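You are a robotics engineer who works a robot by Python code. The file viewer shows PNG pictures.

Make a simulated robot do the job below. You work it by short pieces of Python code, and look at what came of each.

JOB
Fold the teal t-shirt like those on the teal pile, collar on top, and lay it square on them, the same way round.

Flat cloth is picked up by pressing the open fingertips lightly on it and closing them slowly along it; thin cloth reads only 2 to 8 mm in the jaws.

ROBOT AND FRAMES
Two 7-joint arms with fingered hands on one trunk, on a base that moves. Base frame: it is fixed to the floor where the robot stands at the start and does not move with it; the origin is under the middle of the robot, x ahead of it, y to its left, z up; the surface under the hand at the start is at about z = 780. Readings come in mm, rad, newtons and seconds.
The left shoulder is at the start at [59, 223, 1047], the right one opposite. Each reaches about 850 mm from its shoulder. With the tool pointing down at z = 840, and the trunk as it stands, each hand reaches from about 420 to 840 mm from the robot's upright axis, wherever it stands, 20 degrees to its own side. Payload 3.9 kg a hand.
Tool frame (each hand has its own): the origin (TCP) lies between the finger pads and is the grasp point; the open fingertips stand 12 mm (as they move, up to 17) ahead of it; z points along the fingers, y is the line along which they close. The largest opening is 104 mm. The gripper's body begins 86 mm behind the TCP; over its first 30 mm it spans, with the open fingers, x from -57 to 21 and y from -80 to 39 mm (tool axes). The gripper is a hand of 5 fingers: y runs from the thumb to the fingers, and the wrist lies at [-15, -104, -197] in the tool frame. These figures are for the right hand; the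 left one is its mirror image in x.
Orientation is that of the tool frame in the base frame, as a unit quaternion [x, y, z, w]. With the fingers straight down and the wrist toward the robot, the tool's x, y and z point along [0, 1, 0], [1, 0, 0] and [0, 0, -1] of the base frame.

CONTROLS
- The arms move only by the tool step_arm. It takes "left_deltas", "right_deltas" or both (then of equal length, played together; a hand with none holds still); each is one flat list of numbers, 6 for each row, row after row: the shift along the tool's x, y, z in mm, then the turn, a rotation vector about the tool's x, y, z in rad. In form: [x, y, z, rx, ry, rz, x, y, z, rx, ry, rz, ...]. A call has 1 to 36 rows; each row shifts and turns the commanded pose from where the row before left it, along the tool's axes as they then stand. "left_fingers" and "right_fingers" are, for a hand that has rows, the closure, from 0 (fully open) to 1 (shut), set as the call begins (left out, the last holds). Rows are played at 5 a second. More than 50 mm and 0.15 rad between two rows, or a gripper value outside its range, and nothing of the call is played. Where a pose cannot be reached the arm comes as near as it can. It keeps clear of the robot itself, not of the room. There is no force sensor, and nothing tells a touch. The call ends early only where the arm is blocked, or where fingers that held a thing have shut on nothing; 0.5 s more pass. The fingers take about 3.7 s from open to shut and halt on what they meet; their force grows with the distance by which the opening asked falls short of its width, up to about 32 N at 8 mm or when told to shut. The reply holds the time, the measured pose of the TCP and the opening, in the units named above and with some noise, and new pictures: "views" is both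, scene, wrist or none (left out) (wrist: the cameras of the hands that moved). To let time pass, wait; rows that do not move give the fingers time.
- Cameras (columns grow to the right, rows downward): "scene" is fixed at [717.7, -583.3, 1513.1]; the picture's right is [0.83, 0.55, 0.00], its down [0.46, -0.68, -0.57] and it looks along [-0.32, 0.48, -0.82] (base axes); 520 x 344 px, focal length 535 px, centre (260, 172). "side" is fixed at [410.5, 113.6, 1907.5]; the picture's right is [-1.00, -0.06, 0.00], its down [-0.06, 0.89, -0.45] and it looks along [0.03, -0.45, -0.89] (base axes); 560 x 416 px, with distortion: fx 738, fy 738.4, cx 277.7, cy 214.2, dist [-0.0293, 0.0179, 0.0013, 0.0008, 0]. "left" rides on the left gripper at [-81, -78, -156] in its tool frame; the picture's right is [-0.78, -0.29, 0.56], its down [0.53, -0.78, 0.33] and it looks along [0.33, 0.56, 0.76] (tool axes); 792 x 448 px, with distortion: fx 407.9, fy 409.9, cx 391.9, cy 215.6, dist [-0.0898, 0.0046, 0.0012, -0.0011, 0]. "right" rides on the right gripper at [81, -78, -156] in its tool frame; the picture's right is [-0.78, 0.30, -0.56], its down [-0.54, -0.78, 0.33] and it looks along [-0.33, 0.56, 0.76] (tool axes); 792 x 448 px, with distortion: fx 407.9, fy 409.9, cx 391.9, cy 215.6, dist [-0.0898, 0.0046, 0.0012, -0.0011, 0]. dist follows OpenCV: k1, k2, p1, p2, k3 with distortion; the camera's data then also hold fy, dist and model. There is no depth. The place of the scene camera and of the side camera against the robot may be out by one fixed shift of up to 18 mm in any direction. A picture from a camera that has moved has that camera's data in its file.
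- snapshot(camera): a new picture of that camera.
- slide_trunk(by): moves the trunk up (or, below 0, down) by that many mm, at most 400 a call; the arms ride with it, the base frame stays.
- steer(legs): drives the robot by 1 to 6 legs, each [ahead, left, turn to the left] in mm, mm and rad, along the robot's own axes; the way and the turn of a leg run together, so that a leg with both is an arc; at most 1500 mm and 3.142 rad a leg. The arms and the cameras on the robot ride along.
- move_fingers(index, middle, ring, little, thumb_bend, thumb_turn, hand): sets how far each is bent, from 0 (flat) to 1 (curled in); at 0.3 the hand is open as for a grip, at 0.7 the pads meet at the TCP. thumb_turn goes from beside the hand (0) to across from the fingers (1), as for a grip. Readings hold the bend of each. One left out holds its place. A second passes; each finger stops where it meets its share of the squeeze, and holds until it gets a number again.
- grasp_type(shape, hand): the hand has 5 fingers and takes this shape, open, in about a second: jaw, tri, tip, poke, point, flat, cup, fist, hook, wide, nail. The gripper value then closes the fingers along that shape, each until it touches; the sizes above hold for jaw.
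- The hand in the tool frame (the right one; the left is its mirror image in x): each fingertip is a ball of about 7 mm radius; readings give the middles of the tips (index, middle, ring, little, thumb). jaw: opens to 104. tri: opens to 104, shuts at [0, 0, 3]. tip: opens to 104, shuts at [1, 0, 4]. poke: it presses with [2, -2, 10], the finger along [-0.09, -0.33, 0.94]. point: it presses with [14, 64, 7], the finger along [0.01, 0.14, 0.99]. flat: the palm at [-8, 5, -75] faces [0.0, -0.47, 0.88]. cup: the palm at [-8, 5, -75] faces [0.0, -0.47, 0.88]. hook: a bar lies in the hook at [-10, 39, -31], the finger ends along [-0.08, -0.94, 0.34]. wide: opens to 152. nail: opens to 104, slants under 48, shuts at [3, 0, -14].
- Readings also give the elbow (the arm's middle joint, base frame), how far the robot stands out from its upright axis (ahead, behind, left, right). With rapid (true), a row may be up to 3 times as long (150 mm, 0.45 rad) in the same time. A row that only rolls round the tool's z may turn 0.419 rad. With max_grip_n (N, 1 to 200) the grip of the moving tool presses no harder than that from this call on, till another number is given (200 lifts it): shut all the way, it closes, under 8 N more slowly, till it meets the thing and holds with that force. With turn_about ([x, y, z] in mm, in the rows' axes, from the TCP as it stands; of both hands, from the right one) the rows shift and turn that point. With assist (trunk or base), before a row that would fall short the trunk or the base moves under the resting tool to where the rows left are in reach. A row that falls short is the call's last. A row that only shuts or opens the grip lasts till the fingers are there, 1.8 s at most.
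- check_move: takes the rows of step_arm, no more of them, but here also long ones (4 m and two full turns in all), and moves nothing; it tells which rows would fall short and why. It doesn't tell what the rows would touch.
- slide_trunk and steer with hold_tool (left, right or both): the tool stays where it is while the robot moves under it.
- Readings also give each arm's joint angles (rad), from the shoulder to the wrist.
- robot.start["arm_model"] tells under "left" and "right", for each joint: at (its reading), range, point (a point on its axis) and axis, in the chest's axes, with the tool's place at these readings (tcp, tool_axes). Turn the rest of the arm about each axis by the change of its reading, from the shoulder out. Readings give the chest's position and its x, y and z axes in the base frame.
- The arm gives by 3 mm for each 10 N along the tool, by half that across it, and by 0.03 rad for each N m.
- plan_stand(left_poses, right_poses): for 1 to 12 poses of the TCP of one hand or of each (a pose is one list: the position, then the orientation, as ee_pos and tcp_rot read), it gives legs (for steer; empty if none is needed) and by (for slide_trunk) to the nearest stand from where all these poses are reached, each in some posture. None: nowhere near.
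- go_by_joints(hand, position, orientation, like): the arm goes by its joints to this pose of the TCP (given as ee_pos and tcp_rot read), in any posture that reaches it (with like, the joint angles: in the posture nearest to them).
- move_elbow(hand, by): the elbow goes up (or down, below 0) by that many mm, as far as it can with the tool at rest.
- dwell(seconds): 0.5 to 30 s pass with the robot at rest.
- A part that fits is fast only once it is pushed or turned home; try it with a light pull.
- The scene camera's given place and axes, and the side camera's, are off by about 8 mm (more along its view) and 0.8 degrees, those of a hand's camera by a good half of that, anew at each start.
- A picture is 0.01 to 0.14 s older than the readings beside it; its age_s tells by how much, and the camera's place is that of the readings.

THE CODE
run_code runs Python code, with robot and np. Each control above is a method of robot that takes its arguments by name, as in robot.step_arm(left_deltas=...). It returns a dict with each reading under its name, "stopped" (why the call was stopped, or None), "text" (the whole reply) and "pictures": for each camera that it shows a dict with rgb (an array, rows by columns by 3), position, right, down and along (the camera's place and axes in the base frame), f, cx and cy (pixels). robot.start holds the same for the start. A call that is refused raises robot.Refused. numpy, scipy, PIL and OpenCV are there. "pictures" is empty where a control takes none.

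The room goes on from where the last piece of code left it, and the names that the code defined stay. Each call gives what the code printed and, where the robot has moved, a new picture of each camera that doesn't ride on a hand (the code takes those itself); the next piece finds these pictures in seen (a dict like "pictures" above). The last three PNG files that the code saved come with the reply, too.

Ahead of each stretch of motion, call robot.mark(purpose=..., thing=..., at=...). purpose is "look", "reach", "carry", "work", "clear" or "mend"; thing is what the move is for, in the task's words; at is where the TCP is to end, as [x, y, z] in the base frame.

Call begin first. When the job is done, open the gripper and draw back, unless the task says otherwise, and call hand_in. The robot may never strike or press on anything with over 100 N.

Request:
begin()

```text
The code runs in /workdir/runs/start0.
time: 0.0
left_ee_pos: [499.5, -61.2, 1025.9]
left_tcp_rot: [0.708, 0.706, -0.001, -0.001]
left_gripper_width: 103.6
left_shape: jaw
left_bend: [0.3, 0.3, 0.3, 0.3, 0.3, 0.97]
left_fingertips: [[-5.6, 58.0, 3.4], [11.0, 58.8, 4.0], [28.6, 59.8, 0.1], [43.3, 56.8, -18.1], [0.9, -58.5, 1.7]]
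left_joint angles: [2.094, 0.148, -1.414, 1.62, 1.285, -1.689, 1.433]
left_elbow: [365.0, 252.0, 1163.0]
right_ee_pos: [309.1, -448.6, 1057.3]
right_tcp_rot: [0.708, 0.707, 0.0, 0.0]
right_gripper_width: 103.6
right_shape: jaw
right_bend: [0.3, 0.3, 0.3, 0.3, 0.3, 0.97]
right_fingertips: [[5.8, 58.3, 3.1], [-11.1, 59.4, 3.6], [-28.1, 59.3, 0.0], [-43.1, 56.8, -18.7], [0.3, -59.3, 2.1]]
right_joint angles: [1.073, 2.278, -0.511, 2.103, 2.119, -1.115, 0.126]
right_elbow: [-91.0, -479.0, 1188.0]
trunk travel left (down, up): [-172.0, 219.0]
robot x, y, heading: [2.7, -1.4, 0.002]
stands out: [580.0, 420.0, 310.0, 550.0]
chest position: [20.2, -2.2, 1053.5]
chest axes: [[0.9852, 0.0004, -0.1716], [0.0, 1.0, 0.002], [0.1716, -0.002, 0.9852]]
at 0 s; pictures: scene, side
```

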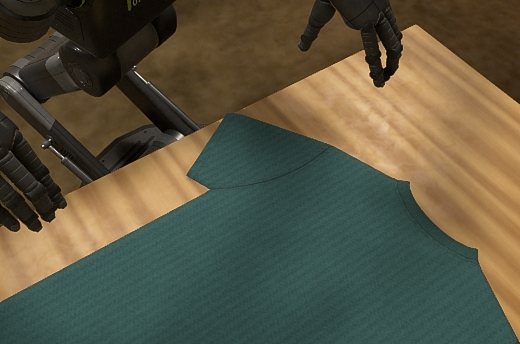

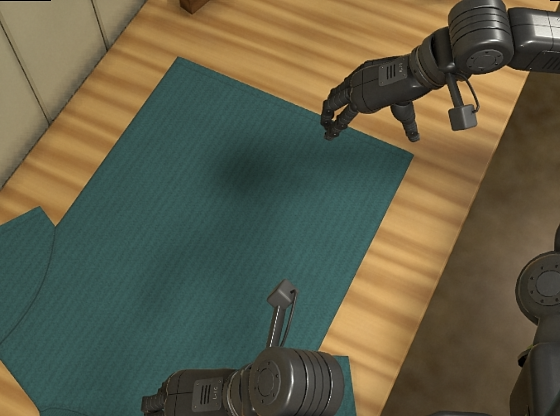

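```python
from PIL import Image
import cv2, json
print(robot.start.keys())
print(robot.start['arm_model'])
P={}
for c in ['left','right','scene','side']:
    r=robot.snapshot(camera=c)
    P[c]=r['pictures'][c]
    print(c,{k:v for k,v in P[c].items() if k!='rgb'})
Image.fromarray(P['left']['rgb']).save('l.png')
Image.fromarray(P['right']['rgb']).save('r.png')
```

```text
dict_keys(['stopped', 'text', 'time', 'left_ee_pos', 'left_tcp_rot', 'left_gripper_width', 'left_shape', 'left_bend', 'left_fingertips', 'left_joint angles', 'left_elbow', 'right_ee_pos', 'right_tcp_rot', 'right_gripper_width', 'right_shape', 'right_bend', 'right_fingertips', 'right_joint angles', 'right_elbow', 'trunk travel left (down, up)', 'robot x, y, heading', 'stands out', 'chest position', 'chest axes', 'pictures', 'arm_model'])
{'left': {'at': [2.09492, 0.14765, -1.41459, 1.62019, 1.28491, -1.69, 1.43274], 'range': [[-1.15192, 2.96706], [-0.40143, 2.56563], [-2.56563, 2.56563], [0.03491, 2.51327], [-2.86234, 2.86234], [-2.00713, 2.00713], [-3.00197, 3.00197]], 'point': [[39.4, 155.7, 0.2], [39.4, 225.2, 0.1], [123.6, 239.7, 48.8], [320.8, 254.1, 166.5], [338.5, 161.0, 194.5], [339.5, -41.1, 232.4], [379.7, -41.3, 194.8]], 'axis': [[-0.0004, -1.0, 0.002], [-0.5009, 0.0019, 0.8655], [-0.8561, -0.1478, -0.4952], [0.5146, -0.1558, -0.8432], [-0.0051, 0.9828, -0.1847], [-0.6775, -0.1393, -0.7222], [-0.7297, 0.0037, 0.6838]], 'slides': [False, False, False, False, False, False, False], 'tcp': [476.2, -57.0, 56.1], 'tool_axes': [[0.0016, 1.0, -0.0038], [0.9852, -0.001, 0.1712], [0.1712, -0.004, -0.9852]]}, 'right': {'at': [1.0732, 2.27696, -0.51086, 2.10277, 2.11866, -1.11561, 0.12636], 'range': [[-1.15192, 2.96706], [-0.40143, 2.56563], [-2.56563, 2.56563], [0.03491, 2.51327], [-2.86234, 2.86234], [-2.00713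, 2.00713], [-3.00197, 3.00197]], 'point': [[39.3, -151.4, 0.8], [39.3, -220.9, 1.0], [-16.8, -295.6, 31.5], [-132.8, -476.2, 114.6], [-45.2, -481.6, 159.9], [146.0, -458.4, 232.1], [186.2, -458.6, 194.5]], 'axis': [[-0.0004, -1.0, 0.002], [-0.4768, -0.0016, -0.879], [-0.5707, -0.76, 0.3109], [-0.3501, 0.5677, 0.7451], [0.9296, 0.1129, 0.3507], [0.0842, -0.9918, 0.0961], [0.7308, -0.0041, -0.6825]], 'slides': [False, False, False, False, False, False, False], 'tcp': [283.0, -444.3, 55.8], 'tool_axes': [[0.0018, 1.0, -0.004], [0.9849, -0.0011, 0.1729], [0.1729, -0.0043, -0.9849]]}}
left {'position': array([ 422.2, -141.4, 1182.1]), 'right': array([-0.2977, -0.7754, -0.557 ]), 'down': array([-0.7767,  0.536 , -0.331 ]), 'along': array([ 0.5552,  0.334 , -0.7617]), 'f': 407.9, 'cx': 391.9, 'cy': 215.6, 'fy': 409.9, 'dist': array([-0.0898,  0.0046,  0.0012, -0.0011,  0.    ]), 'model': 'radial', 'age_s': 0.036}
right {'position': array([ 231.5, -367.5, 1212.9]), 'right': array([ 0.2949, -0.7767,  0.5565]), 'down': array([-0.7772, -0.5337, -0.333 ]), 'along': array([ 0.5558, -0.3344, -0.7612]), 'f': 407.9, 'cx': 391.9, 'cy': 215.6, 'fy': 409.9, 'dist': array([-0.0898,  0.0046,  0.0012, -0.0011,  0.    ]), 'model': 'radial', 'age_s': 0.04}
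scene {'position': array([ 717.7, -583.3, 1513.1]), 'right': array([0.8321, 0.5547, 0.    ]), 'down': array([ 0.4551, -0.6827, -0.5717]), 'along': array([-0.3171,  0.4757, -0.8205]), 'f': 535.1, 'cx': 260.0, 'cy': 172.0, 'age_s': 0.072}
side {'position': array([ 410.5,  113.6, 1907.5]), 'right': array([-0.9981, -0.0616,  0.    ]), 'down': array([-0.055 ,  0.8905, -0.4517]), 'along': array([ 0.0278, -0.4509, -0.8921]), 'f': 738.0, 'cx': 277.7, 'cy': 214.2, 'fy': 738.4, 'dist': array([-0.0293,  0.0179,  0.0013,  0.0008,  0.    ]), 'model': 'radial', 'age_s': 0.121}
at 0 s; pictures: l.png, r.png
```

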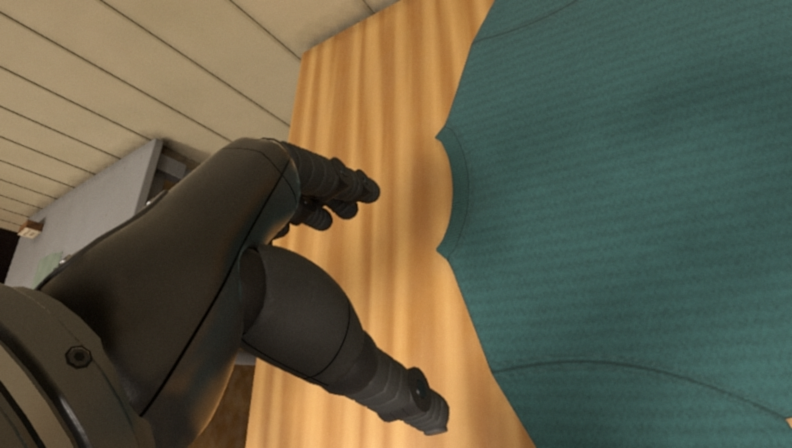

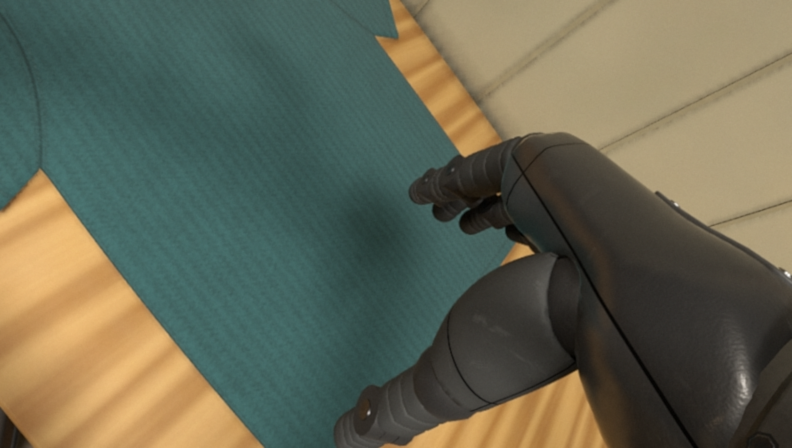

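```python
from scipy.spatial.transform import Rotation as Rot
from PIL import ImageDraw
def proj(p,X):
    X=np.asarray(X,float); d=X-p['position']
    z=d@p['along']; x=d@p['right']/z; y=d@p['down']/z
    r2=x*x+y*y
    if 'dist' in p:
        k1,k2,p1,p2,k3=p['dist']
        s=1+k1*r2+k2*r2**2+k3*r2**3
        x,y=x*s+2*p1*x*y+p2*(r2+2*x*x), y*s+p1*(r2+2*y*y)+2*p2*x*y
    u=p['f']*x+p['cx']; v=p.get('fy',p['f'])*y+p['cy']
    bad=(z<=0)|(r2>3)
    return np.stack([np.where(bad,-1e4,u),np.where(bad,-1e4,v)],-1)
def ray(p,u,v):
    K=np.array([[p['f'],0,p['cx']],[0,p.get('fy',p['f']),p['cy']],[0,0,1.]])
    x,y=cv2.undistortPointsIter(np.array([[[u,v]]],float),K,np.array(p.get('dist',np.zeros(5)),float),None,None,(3,50,1e-9))[0,0]
    d=x*p['right']+y*p['down']+p['along']; return d/np.linalg.norm(d)
def bp(p,u,v,z=780):
    d=ray(p,u,v); return p['position']+d*(z-p['position'][2])/d[2]
def ortho(p,z=780,xr=(0,1100),yr=(-1100,500),s=1.6,grid=100):
    xs=np.arange(xr[1],xr[0],-s); ys=np.arange(yr[1],yr[0],-s)
    Y,X=np.meshgrid(ys,xs)
    uv=proj(p,np.stack([X,Y,np.full_like(X,z)],-1)).astype(np.float32)
    im=cv2.remap(p['rgb'],uv[...,0],uv[...,1],cv2.INTER_CUBIC)
    im=Image.fromarray(im)
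    if grid:
        d=ImageDraw.Draw(im,'RGBA')
        for x in range(int(np.ceil(xr[0]/grid)*grid),int(xr[1])+1,grid):
            r=(xr[1]-x)/s; d.line([(0,r),(im.width,r)],fill=(255,255,255,70)); d.text((2,r),str(x),fill=(255,255,0))
        for y in range(int(np.ceil(yr[0]/grid)*grid),int(yr[1])+1,grid):
            c=(yr[1]-y)/s; d.line([(c,0),(c,im.height)],fill=(255,255,255,70)); d.text((c+2,2),str(y),fill=(255,255,0))
    return im
ortho(P['scene']).save('a.png'); ortho(P['side']).save('b.png')
a=np.array(ortho(P['left'])); b=np.array(ortho(P['right']))
Image.fromarray(np.vstack([a,b])).save('c.png')
```

```text
at 0 s; pictures: a.png, b.png, c.png
```

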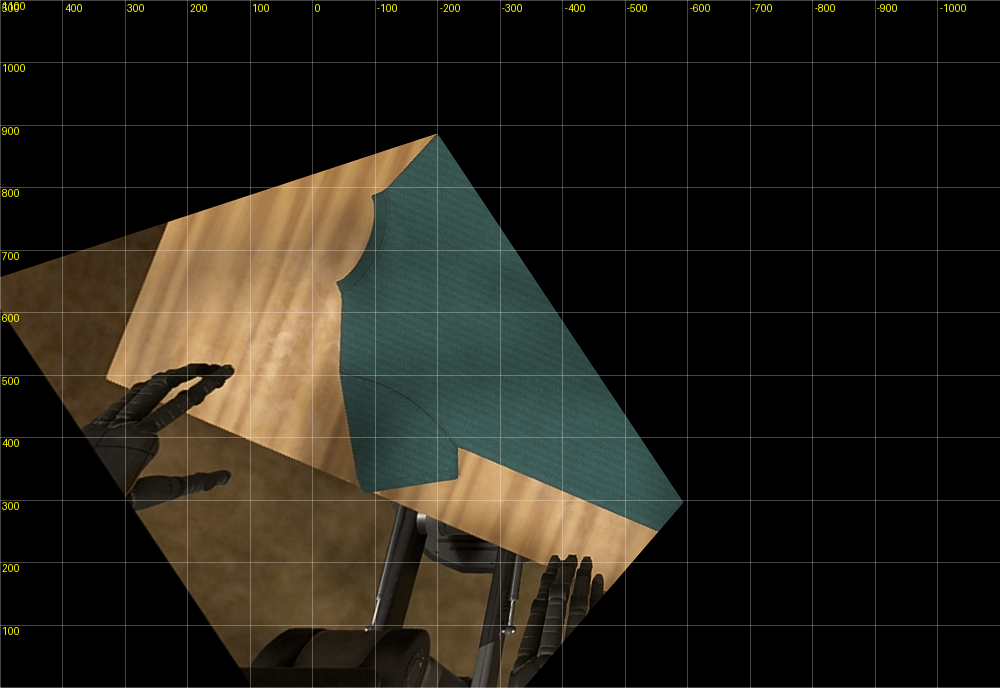

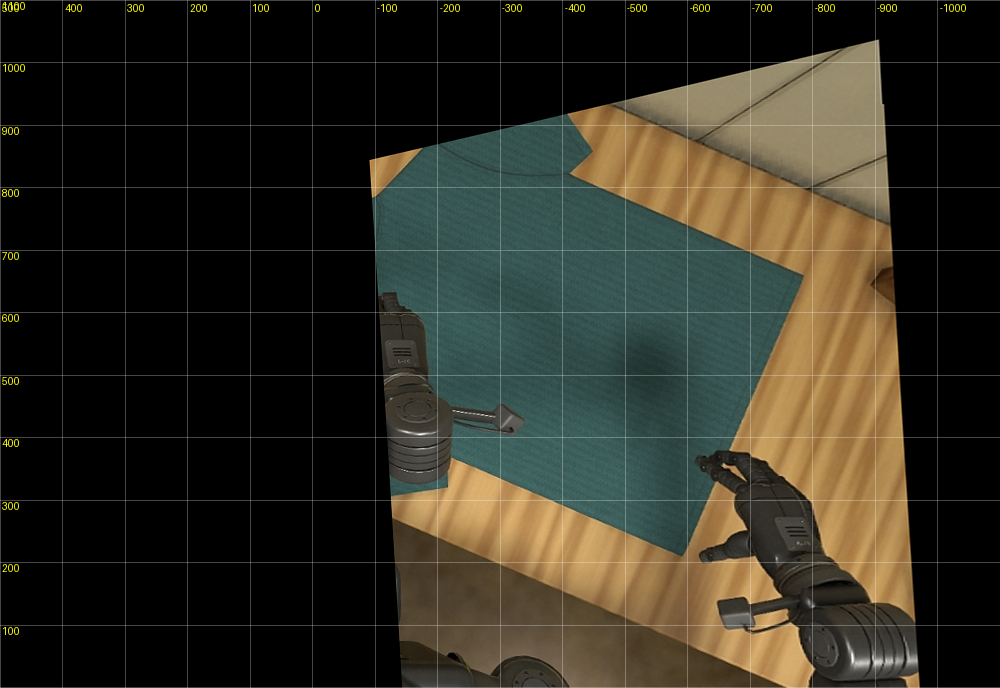

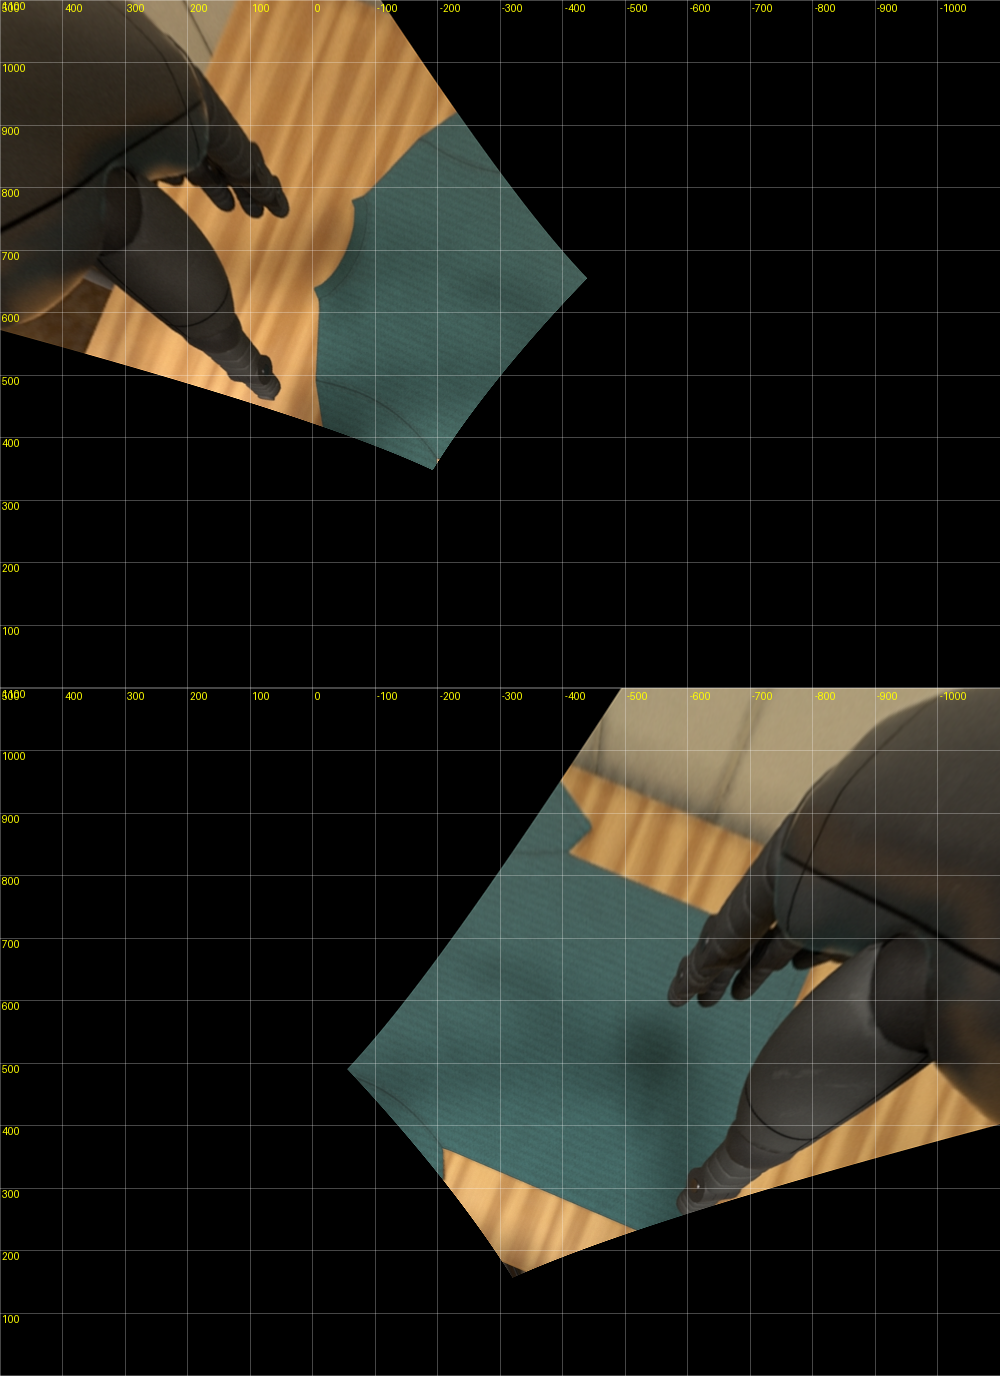

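```python
Image.fromarray(P['side']['rgb'][0:120,100:340]).resize((960,480),Image.BICUBIC).save('a.png')
Image.fromarray(P['scene']['rgb']).resize((1300,860),Image.BICUBIC).save('b.png')
Image.fromarray(P['side']['rgb']).resize((1120,832),Image.BICUBIC).save('c.png')
import inspect
print([m for m in dir(robot) if not m.startswith('_')])
```

```text
['Refused', 'start']
at 0 s; pictures: a.png, b.png, c.png
```

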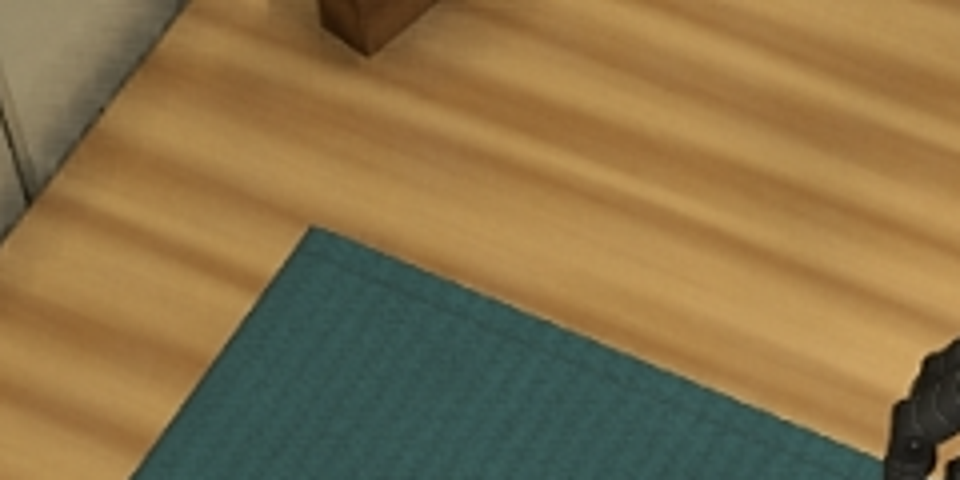

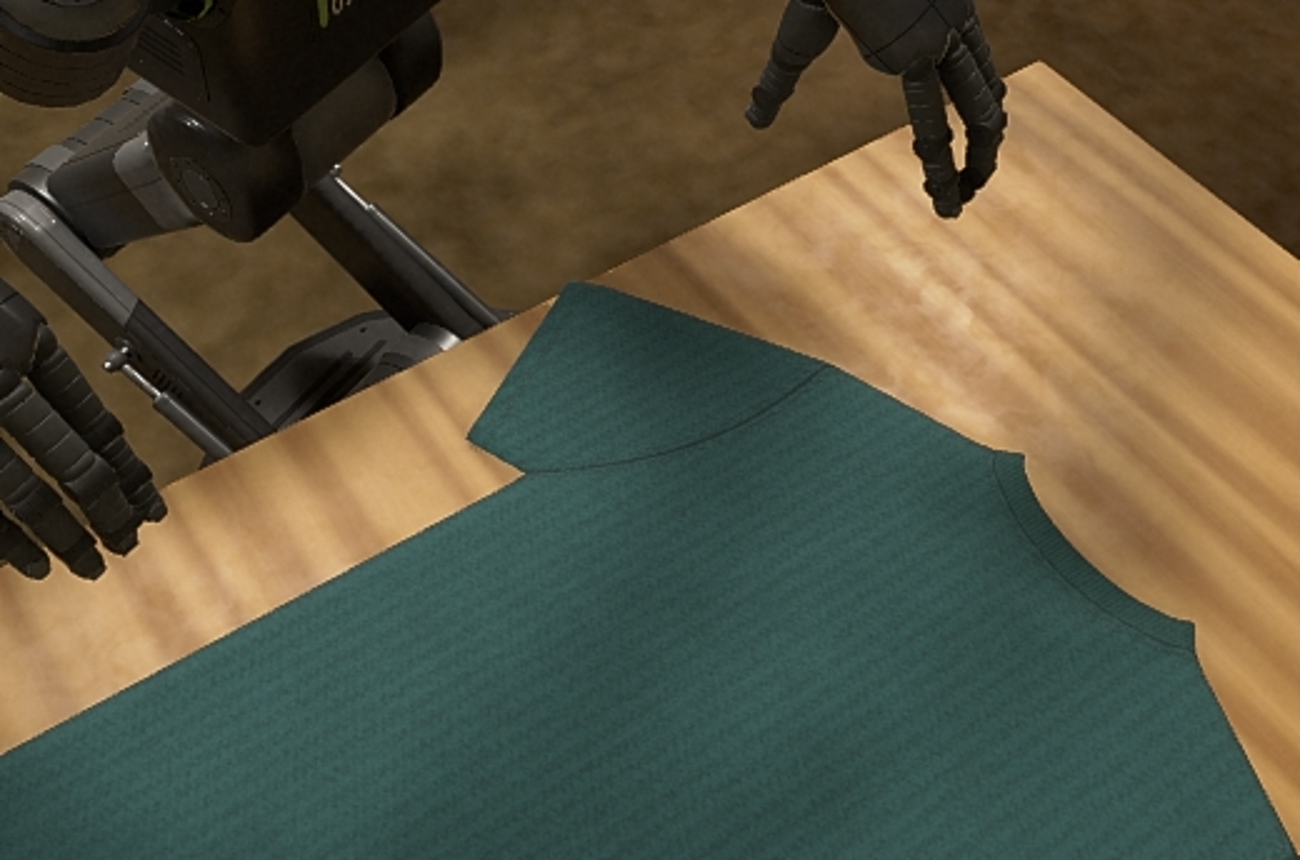

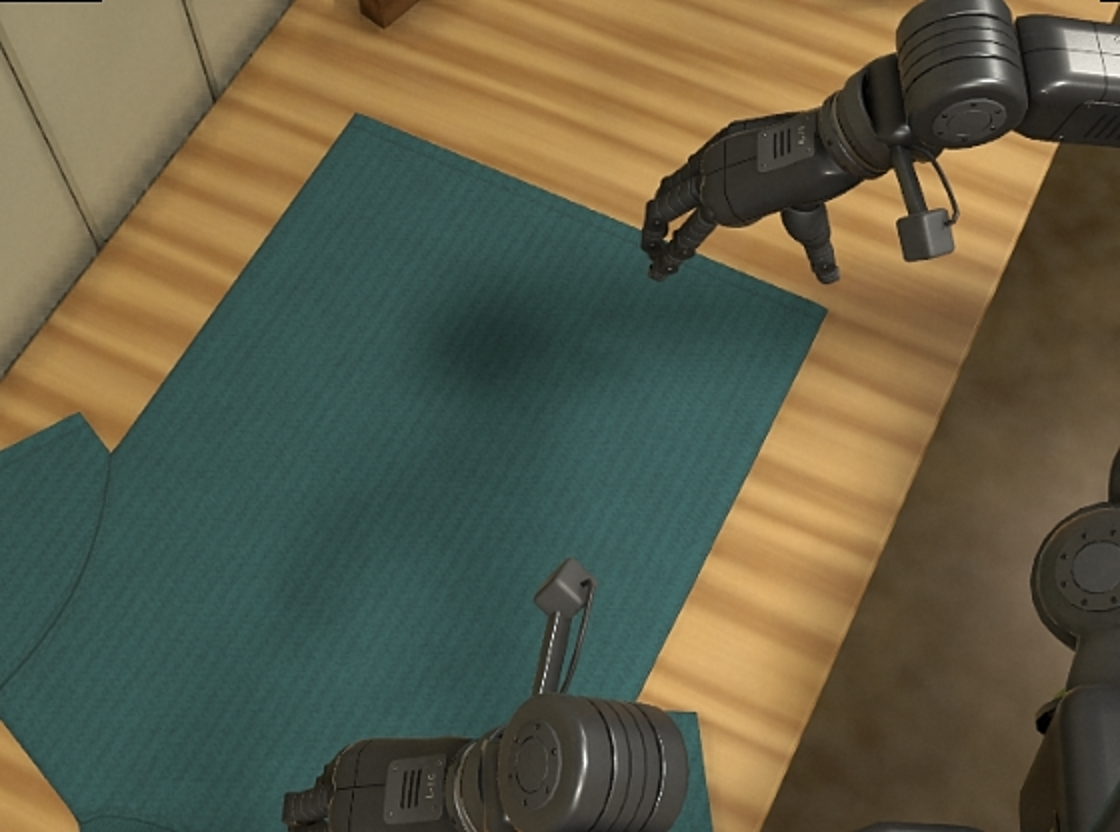

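```python
R0=np.array([[0,1,0],[1,0,0],[0,0,-1.]])  # columns: tool x,y,z
def Rz(a): return Rot.from_euler('z',a,degrees=True).as_matrix()
def Rt(yaw=0,pitch=0,roll=0):
    # yaw: heading of tool y; pitch>0: fingers tilt toward tool +y (forward); roll about heading axis
    return Rz(yaw)@Rot.from_euler('x',roll,degrees=True).as_matrix()@Rot.from_euler('y',-pitch,degrees=True).as_matrix()@R0
last=robot.start
def meas(h,r=None):
    r=r or last
    return np.array(r[h+'_ee_pos'],float),Rot.from_quat(r[h+'_tcp_rot']).as_matrix()
cmd={h:meas(h) for h in ['left','right']}
def rows_from(pose,poses):
    p,R=pose; out=[]
    for q,S in poses:
        out.append(np.r_[R.T@(np.asarray(q,float)-p),Rot.from_matrix(R.T@S).as_rotvec()]); p,R=np.asarray(q,float),S
    return np.array(out)
def slerp(R,S,t): return R@Rot.from_rotvec(t*Rot.from_matrix(R.T@S).as_rotvec()).as_matrix()
def nrows(a,b,step=40,rs=0.12):
    return int(max(1,np.ceil(np.linalg.norm(np.asarray(b[0])-a[0])/step),np.ceil(np.linalg.norm(Rot.from_matrix(a[1].T@b[1]).as_rotvec())/rs)))
def line(a,b,n=None,step=40,rs=0.12):
    n=n or nrows(a,b,step,rs)
    return [(np.asarray(a[0],float)+(np.asarray(b[0],float)-a[0])*k/n,slerp(a[1],b[1],k/n)) for k in range(1,n+1)]
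def check(**paths):
    kw={h+'_deltas':rows_from(cmd[h],ps).ravel().tolist() for h,ps in paths.items()}
    r=robot.check_move(**kw); return r['text']
def state(r=None):
    r=r or last
    for h in ['left','right']:
        p,R=meas(h,r)
        print(h,np.round(p,1),'err',np.round(p-cmd[h][0],1),'rot err %.3f'%np.linalg.norm(Rot.from_matrix(cmd[h][1].T@R).as_rotvec()),'w',r[h+'_gripper_width'],'elbow',r[h+'_elbow'],'q',r[h+'_joint angles'])
    print('t',r['time'],'base',r['robot x, y, heading'],'chest',r['chest position'],r['trunk travel left (down, up)'],'stopped',r['stopped'])
def play(left=None,right=None,lf=None,rf=None,**kw):
    global last
    paths={h:ps for h,ps in [('left',left),('right',right)] if ps is not None}
    a=dict(kw)
    for h,ps in paths.items(): a[h+'_deltas']=rows_from(cmd[h],ps).ravel().tolist()
    if lf is not None: a['left_fingers']=lf
    if rf is not None: a['right_fingers']=rf
    r=robot.step_arm(**a); last=r
    for h,ps in paths.items(): cmd[h]=(np.asarray(ps[-1][0],float),ps[-1][1])
    if r['stopped']: print('STOPPED',r['stopped']); print(r['text'])
    return r
tgt=(np.array([270,-660,1130.]),Rt(-62,15))
print(check(right=line(cmd['right'],tgt)))
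```

```text
every row is in reach
right fingertips at the last pose, as now bent (base frame): [[301.0, -706.0, 1144.0], [287.0, -715.0, 1143.0], [271.0, -722.0, 1147.0], [255.0, -723.0, 1165.0], [243.0, -609.0, 1114.0]]
at 0 s; pictures: scene, side
```

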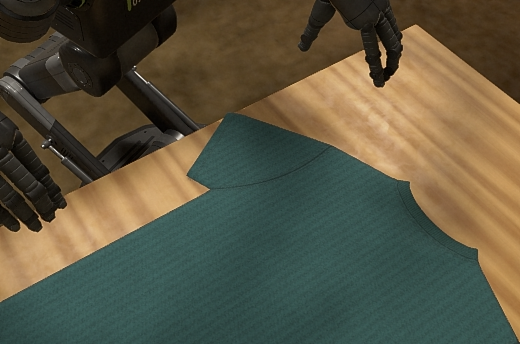

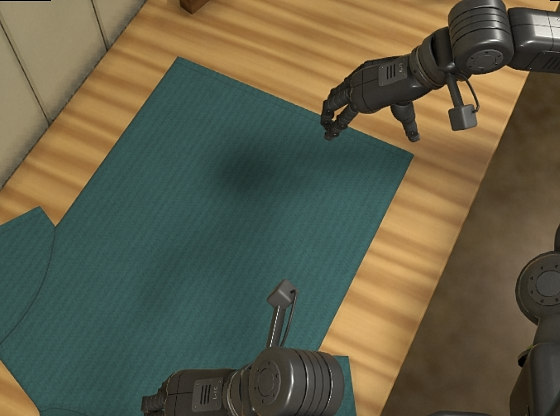

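```python
tgt=(np.array([280,-680,1130.]),Rt(-78,12))
ps=line(cmd['right'],tgt)
t=check(right=ps); print(t)
if t.startswith('every'):
    robot.mark(purpose='look',thing='the teal pile',at=tgt[0].tolist())
    r=play(right=ps,views='wrist'); state()
    L1=robot.snapshot(camera='right')['pictures']['right']
    Image.fromarray(L1['rgb']).resize((1584,896),Image.BICUBIC).save('a.png')
    ortho(L1,xr=(-300,900),yr=(-1800,-300)).save('b.png')
```

```text
every row is in reach
right fingertips at the last pose, as now bent (base frame): [[297.0, -734.0, 1141.0], [281.0, -739.0, 1140.0], [264.0, -741.0, 1144.0], [248.0, -739.0, 1162.0], [268.0, -623.0, 1117.0]]
left [ 499.6  -61.4 1025.9] err [ 0.1 -0.2  0. ] rot err 0.002 w 103.6 elbow [365.0, 252.0, 1163.0] q [2.096, 0.147, -1.414, 1.62, 1.286, -1.691, 1.431]
right [ 279.6 -679.3 1131.7] err [-0.4  0.7  1.7] rot err 0.005 w 103.6 elbow [-52.0, -472.0, 1229.0] q [0.805, 2.302, -0.426, 1.709, 1.415, -1.429, 1.15]
t 3.6 base [2.7, -1.4, 0.002] chest [20.4, -2.5, 1053.2] [-172.0, 219.0] stopped None
at 4 s; pictures: scene, side, a.png, b.png
```

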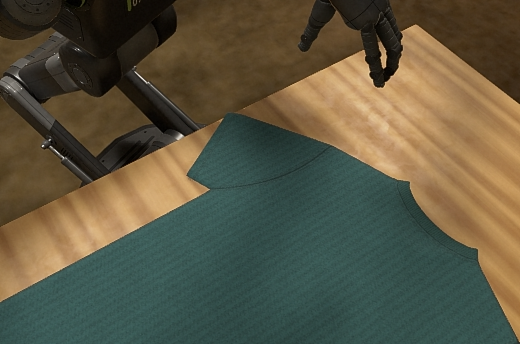

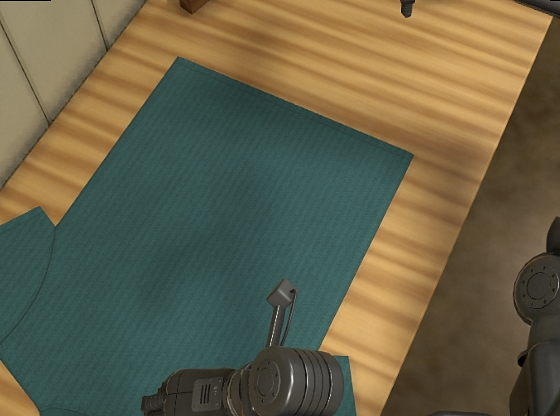

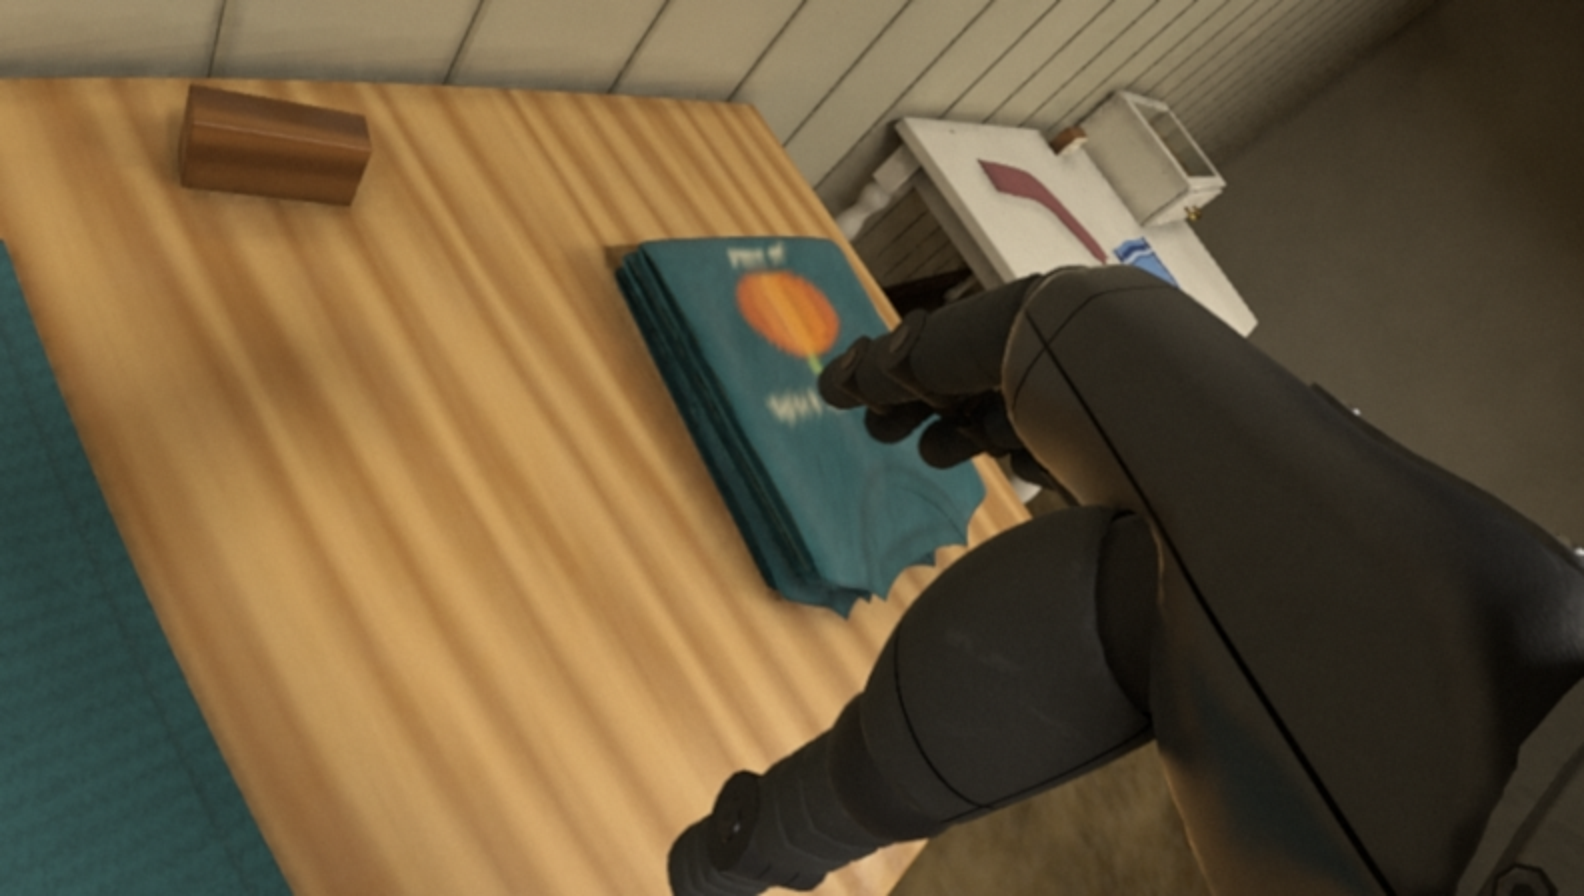

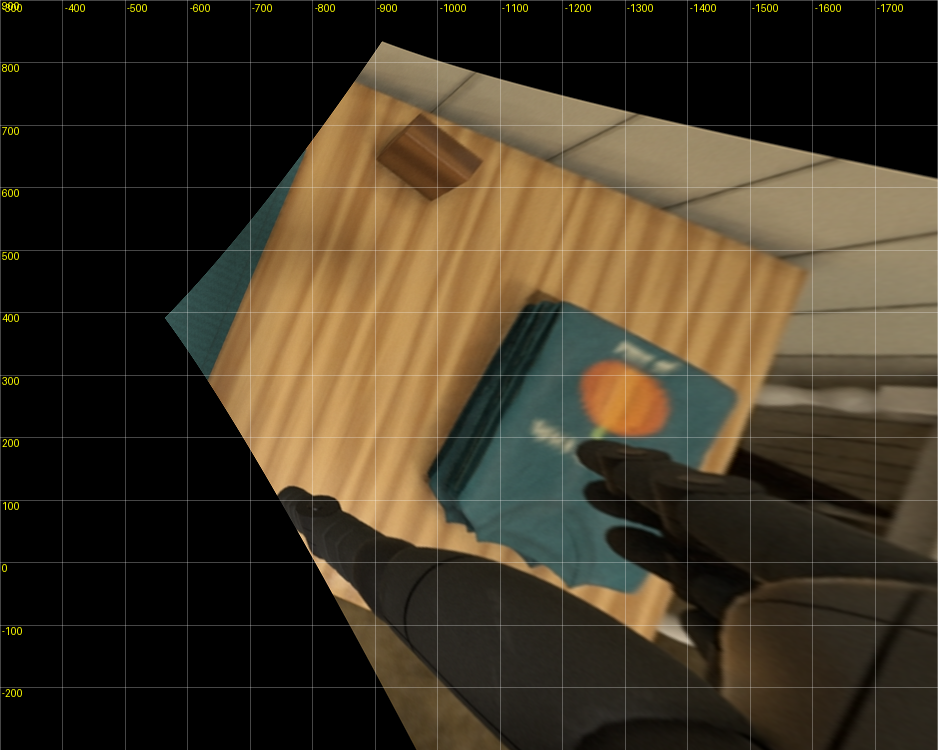

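```python
def avg(cam,n=6):
    ps=[robot.snapshot(camera=cam)['pictures'][cam] for _ in range(n)]
    p=dict(ps[-1]); p['rgb']=np.mean([q['rgb'].astype(float) for q in ps],0).round().astype(np.uint8)
    for k in ['position','right','down','along']: p[k]=np.mean([q[k] for q in ps],0)
    return p
def crop(p,x0,y0,x1,y1,s=5,gamma=1.0,tick=10):
    im=p['rgb'][y0:y1,x0:x1].astype(float)/255
    im=(im**gamma*255).astype(np.uint8)
    im=Image.fromarray(im).resize(((x1-x0)*s,(y1-y0)*s),Image.BICUBIC)
    d=ImageDraw.Draw(im,'RGBA')
    for x in range(-(-x0//tick)*tick,x1,tick):
        c=(x-x0+.5)*s; d.line([(c,0),(c,8)],fill='yellow'); 
        if x%(2*tick)==0: d.text((c-8,10),str(x),fill='yellow')
    for y in range(-(-y0//tick)*tick,y1,tick):
        c=(y-y0+.5)*s; d.line([(0,c),(8,c)],fill='yellow'); 
        if y%(2*tick)==0: d.text((10,c-5),str(y),fill='yellow')
    return im
L1=avg('right',8)
crop(L1,290,100,520,325,5,0.6).save('a.png')
```

```text
at 4 s; pictures: a.png
```

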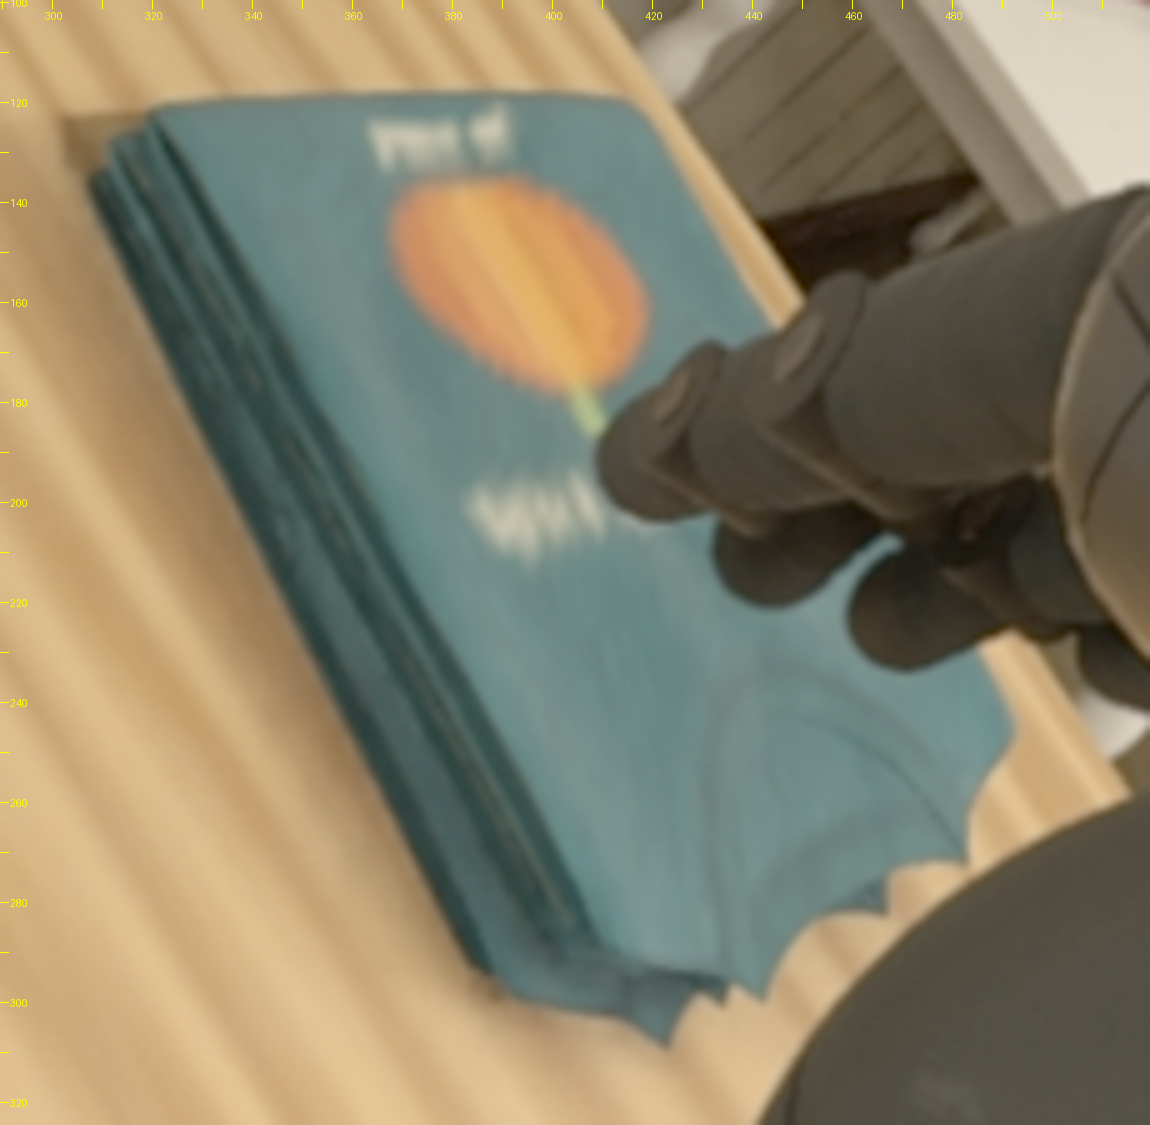

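```python
for z in [780,800,810,820,830,840]:
    f=lambda u,v: bp(L1,u,v,z)[:2]
    A,B,C,D=f(320,121),f(418,120),f(492,246),f(408,288)
    c1,c2=f(442,299),f(482.5,272)
    print(z,np.round([A,B,C,D]).tolist(),'w',np.linalg.norm(A-B).round(),np.linalg.norm(C-D).round(),'len',np.linalg.norm(A-D).round(),np.linalg.norm(B-C).round(),'collar',np.linalg.norm(c1-c2).round(),np.round([c1,c2]).tolist(),'ang',np.degrees(np.arctan2(*(A-D)[::-1])).round(1),np.degrees(np.arctan2(*(B-C)[::-1])).round(1))
    c1,c2=f(423,309),f(466.5,282); print('   low collar',np.linalg.norm(c1-c2).round(),np.round([c1,c2,f(434,300),f(307,135),f(384,292)]).tolist())
S0=avg('scene',6); D0=avg('side',6); LL0=avg('left',6)
crop(S0,170,100,520,300,4,0.8).save('a.png')
crop(D0,0,0,560,416,3,0.8).save('b.png')
crop(LL0,400,0,792,448,3,0.8).save('c.png')
```

```text
780 [[419.0, -1202.0], [267.0, -1486.0], [-47.0, -1308.0], [107.0, -1028.0]] w 321.0 320.0 len 357.0 361.0 collar 163.0 [[35.0, -1065.0], [-39.0, -1210.0]] ang -29.2 -29.5
   low collar 152.0 [[65.0, -1015.0], [-6.0, -1149.0], [50.0, -1049.0], [414.0, -1145.0], [144.0, -985.0]]
800 [[415.0, -1176.0], [270.0, -1448.0], [-32.0, -1277.0], [116.0, -1009.0]] w 308.0 306.0 len 342.0 346.0 collar 156.0 [[47.0, -1044.0], [-24.0, -1183.0]] ang -29.2 -29.5
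   low collar 145.0 [[76.0, -996.0], [8.0, -1124.0], [62.0, -1029.0], [411.0, -1121.0], [151.0, -968.0]]
810 [[414.0, -1163.0], [271.0, -1429.0], [-24.0, -1262.0], [121.0, -999.0]] w 302.0 300.0 len 335.0 339.0 collar 153.0 [[54.0, -1034.0], [-16.0, -1170.0]] ang -29.2 -29.5
   low collar 142.0 [[81.0, -986.0], [15.0, -1112.0], [68.0, -1019.0], [409.0, -1109.0], [155.0, -959.0]]
820 [[412.0, -1149.0], [273.0, -1409.0], [-16.0, -1247.0], [126.0, -990.0]] w 295.0 293.0 len 328.0 331.0 collar 149.0 [[60.0, -1023.0], [-8.0, -1156.0]] ang -29.2 -29.5
   low collar 139.0 [[87.0, -977.0], [22.0, -1100.0], [74.0, -1009.0], [408.0, -1097.0], [159.0, -950.0]]
830 [[410.0, -1136.0], [274.0, -1390.0], [-8.0, -1231.0], [130.0, -980.0]] w 288.0 287.0 len 320.0 324.0 collar 146.0 [[66.0, -1013.0], [-1.0, -1143.0]] ang -29.2 -29.5
   low collar 136.0 [[92.0, -968.0], [29.0, -1088.0], [79.0, -999.0], [406.0, -1085.0], [163.0, -941.0]]
840 [[408.0, -1123.0], [275.0, -1371.0], [-0.0, -1216.0], [135.0, -970.0]] w 282.0 280.0 len 313.0 317.0 collar 143.0 [[72.0, -1002.0], [7.0, -1130.0]] ang -29.2 -29.5
   low collar 133.0 [[98.0, -958.0], [36.0, -1076.0], [85.0, -988.0], [405.0, -1072.0], [167.0, -933.0]]
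at 4 s; pictures: a.png, b.png, c.png
```

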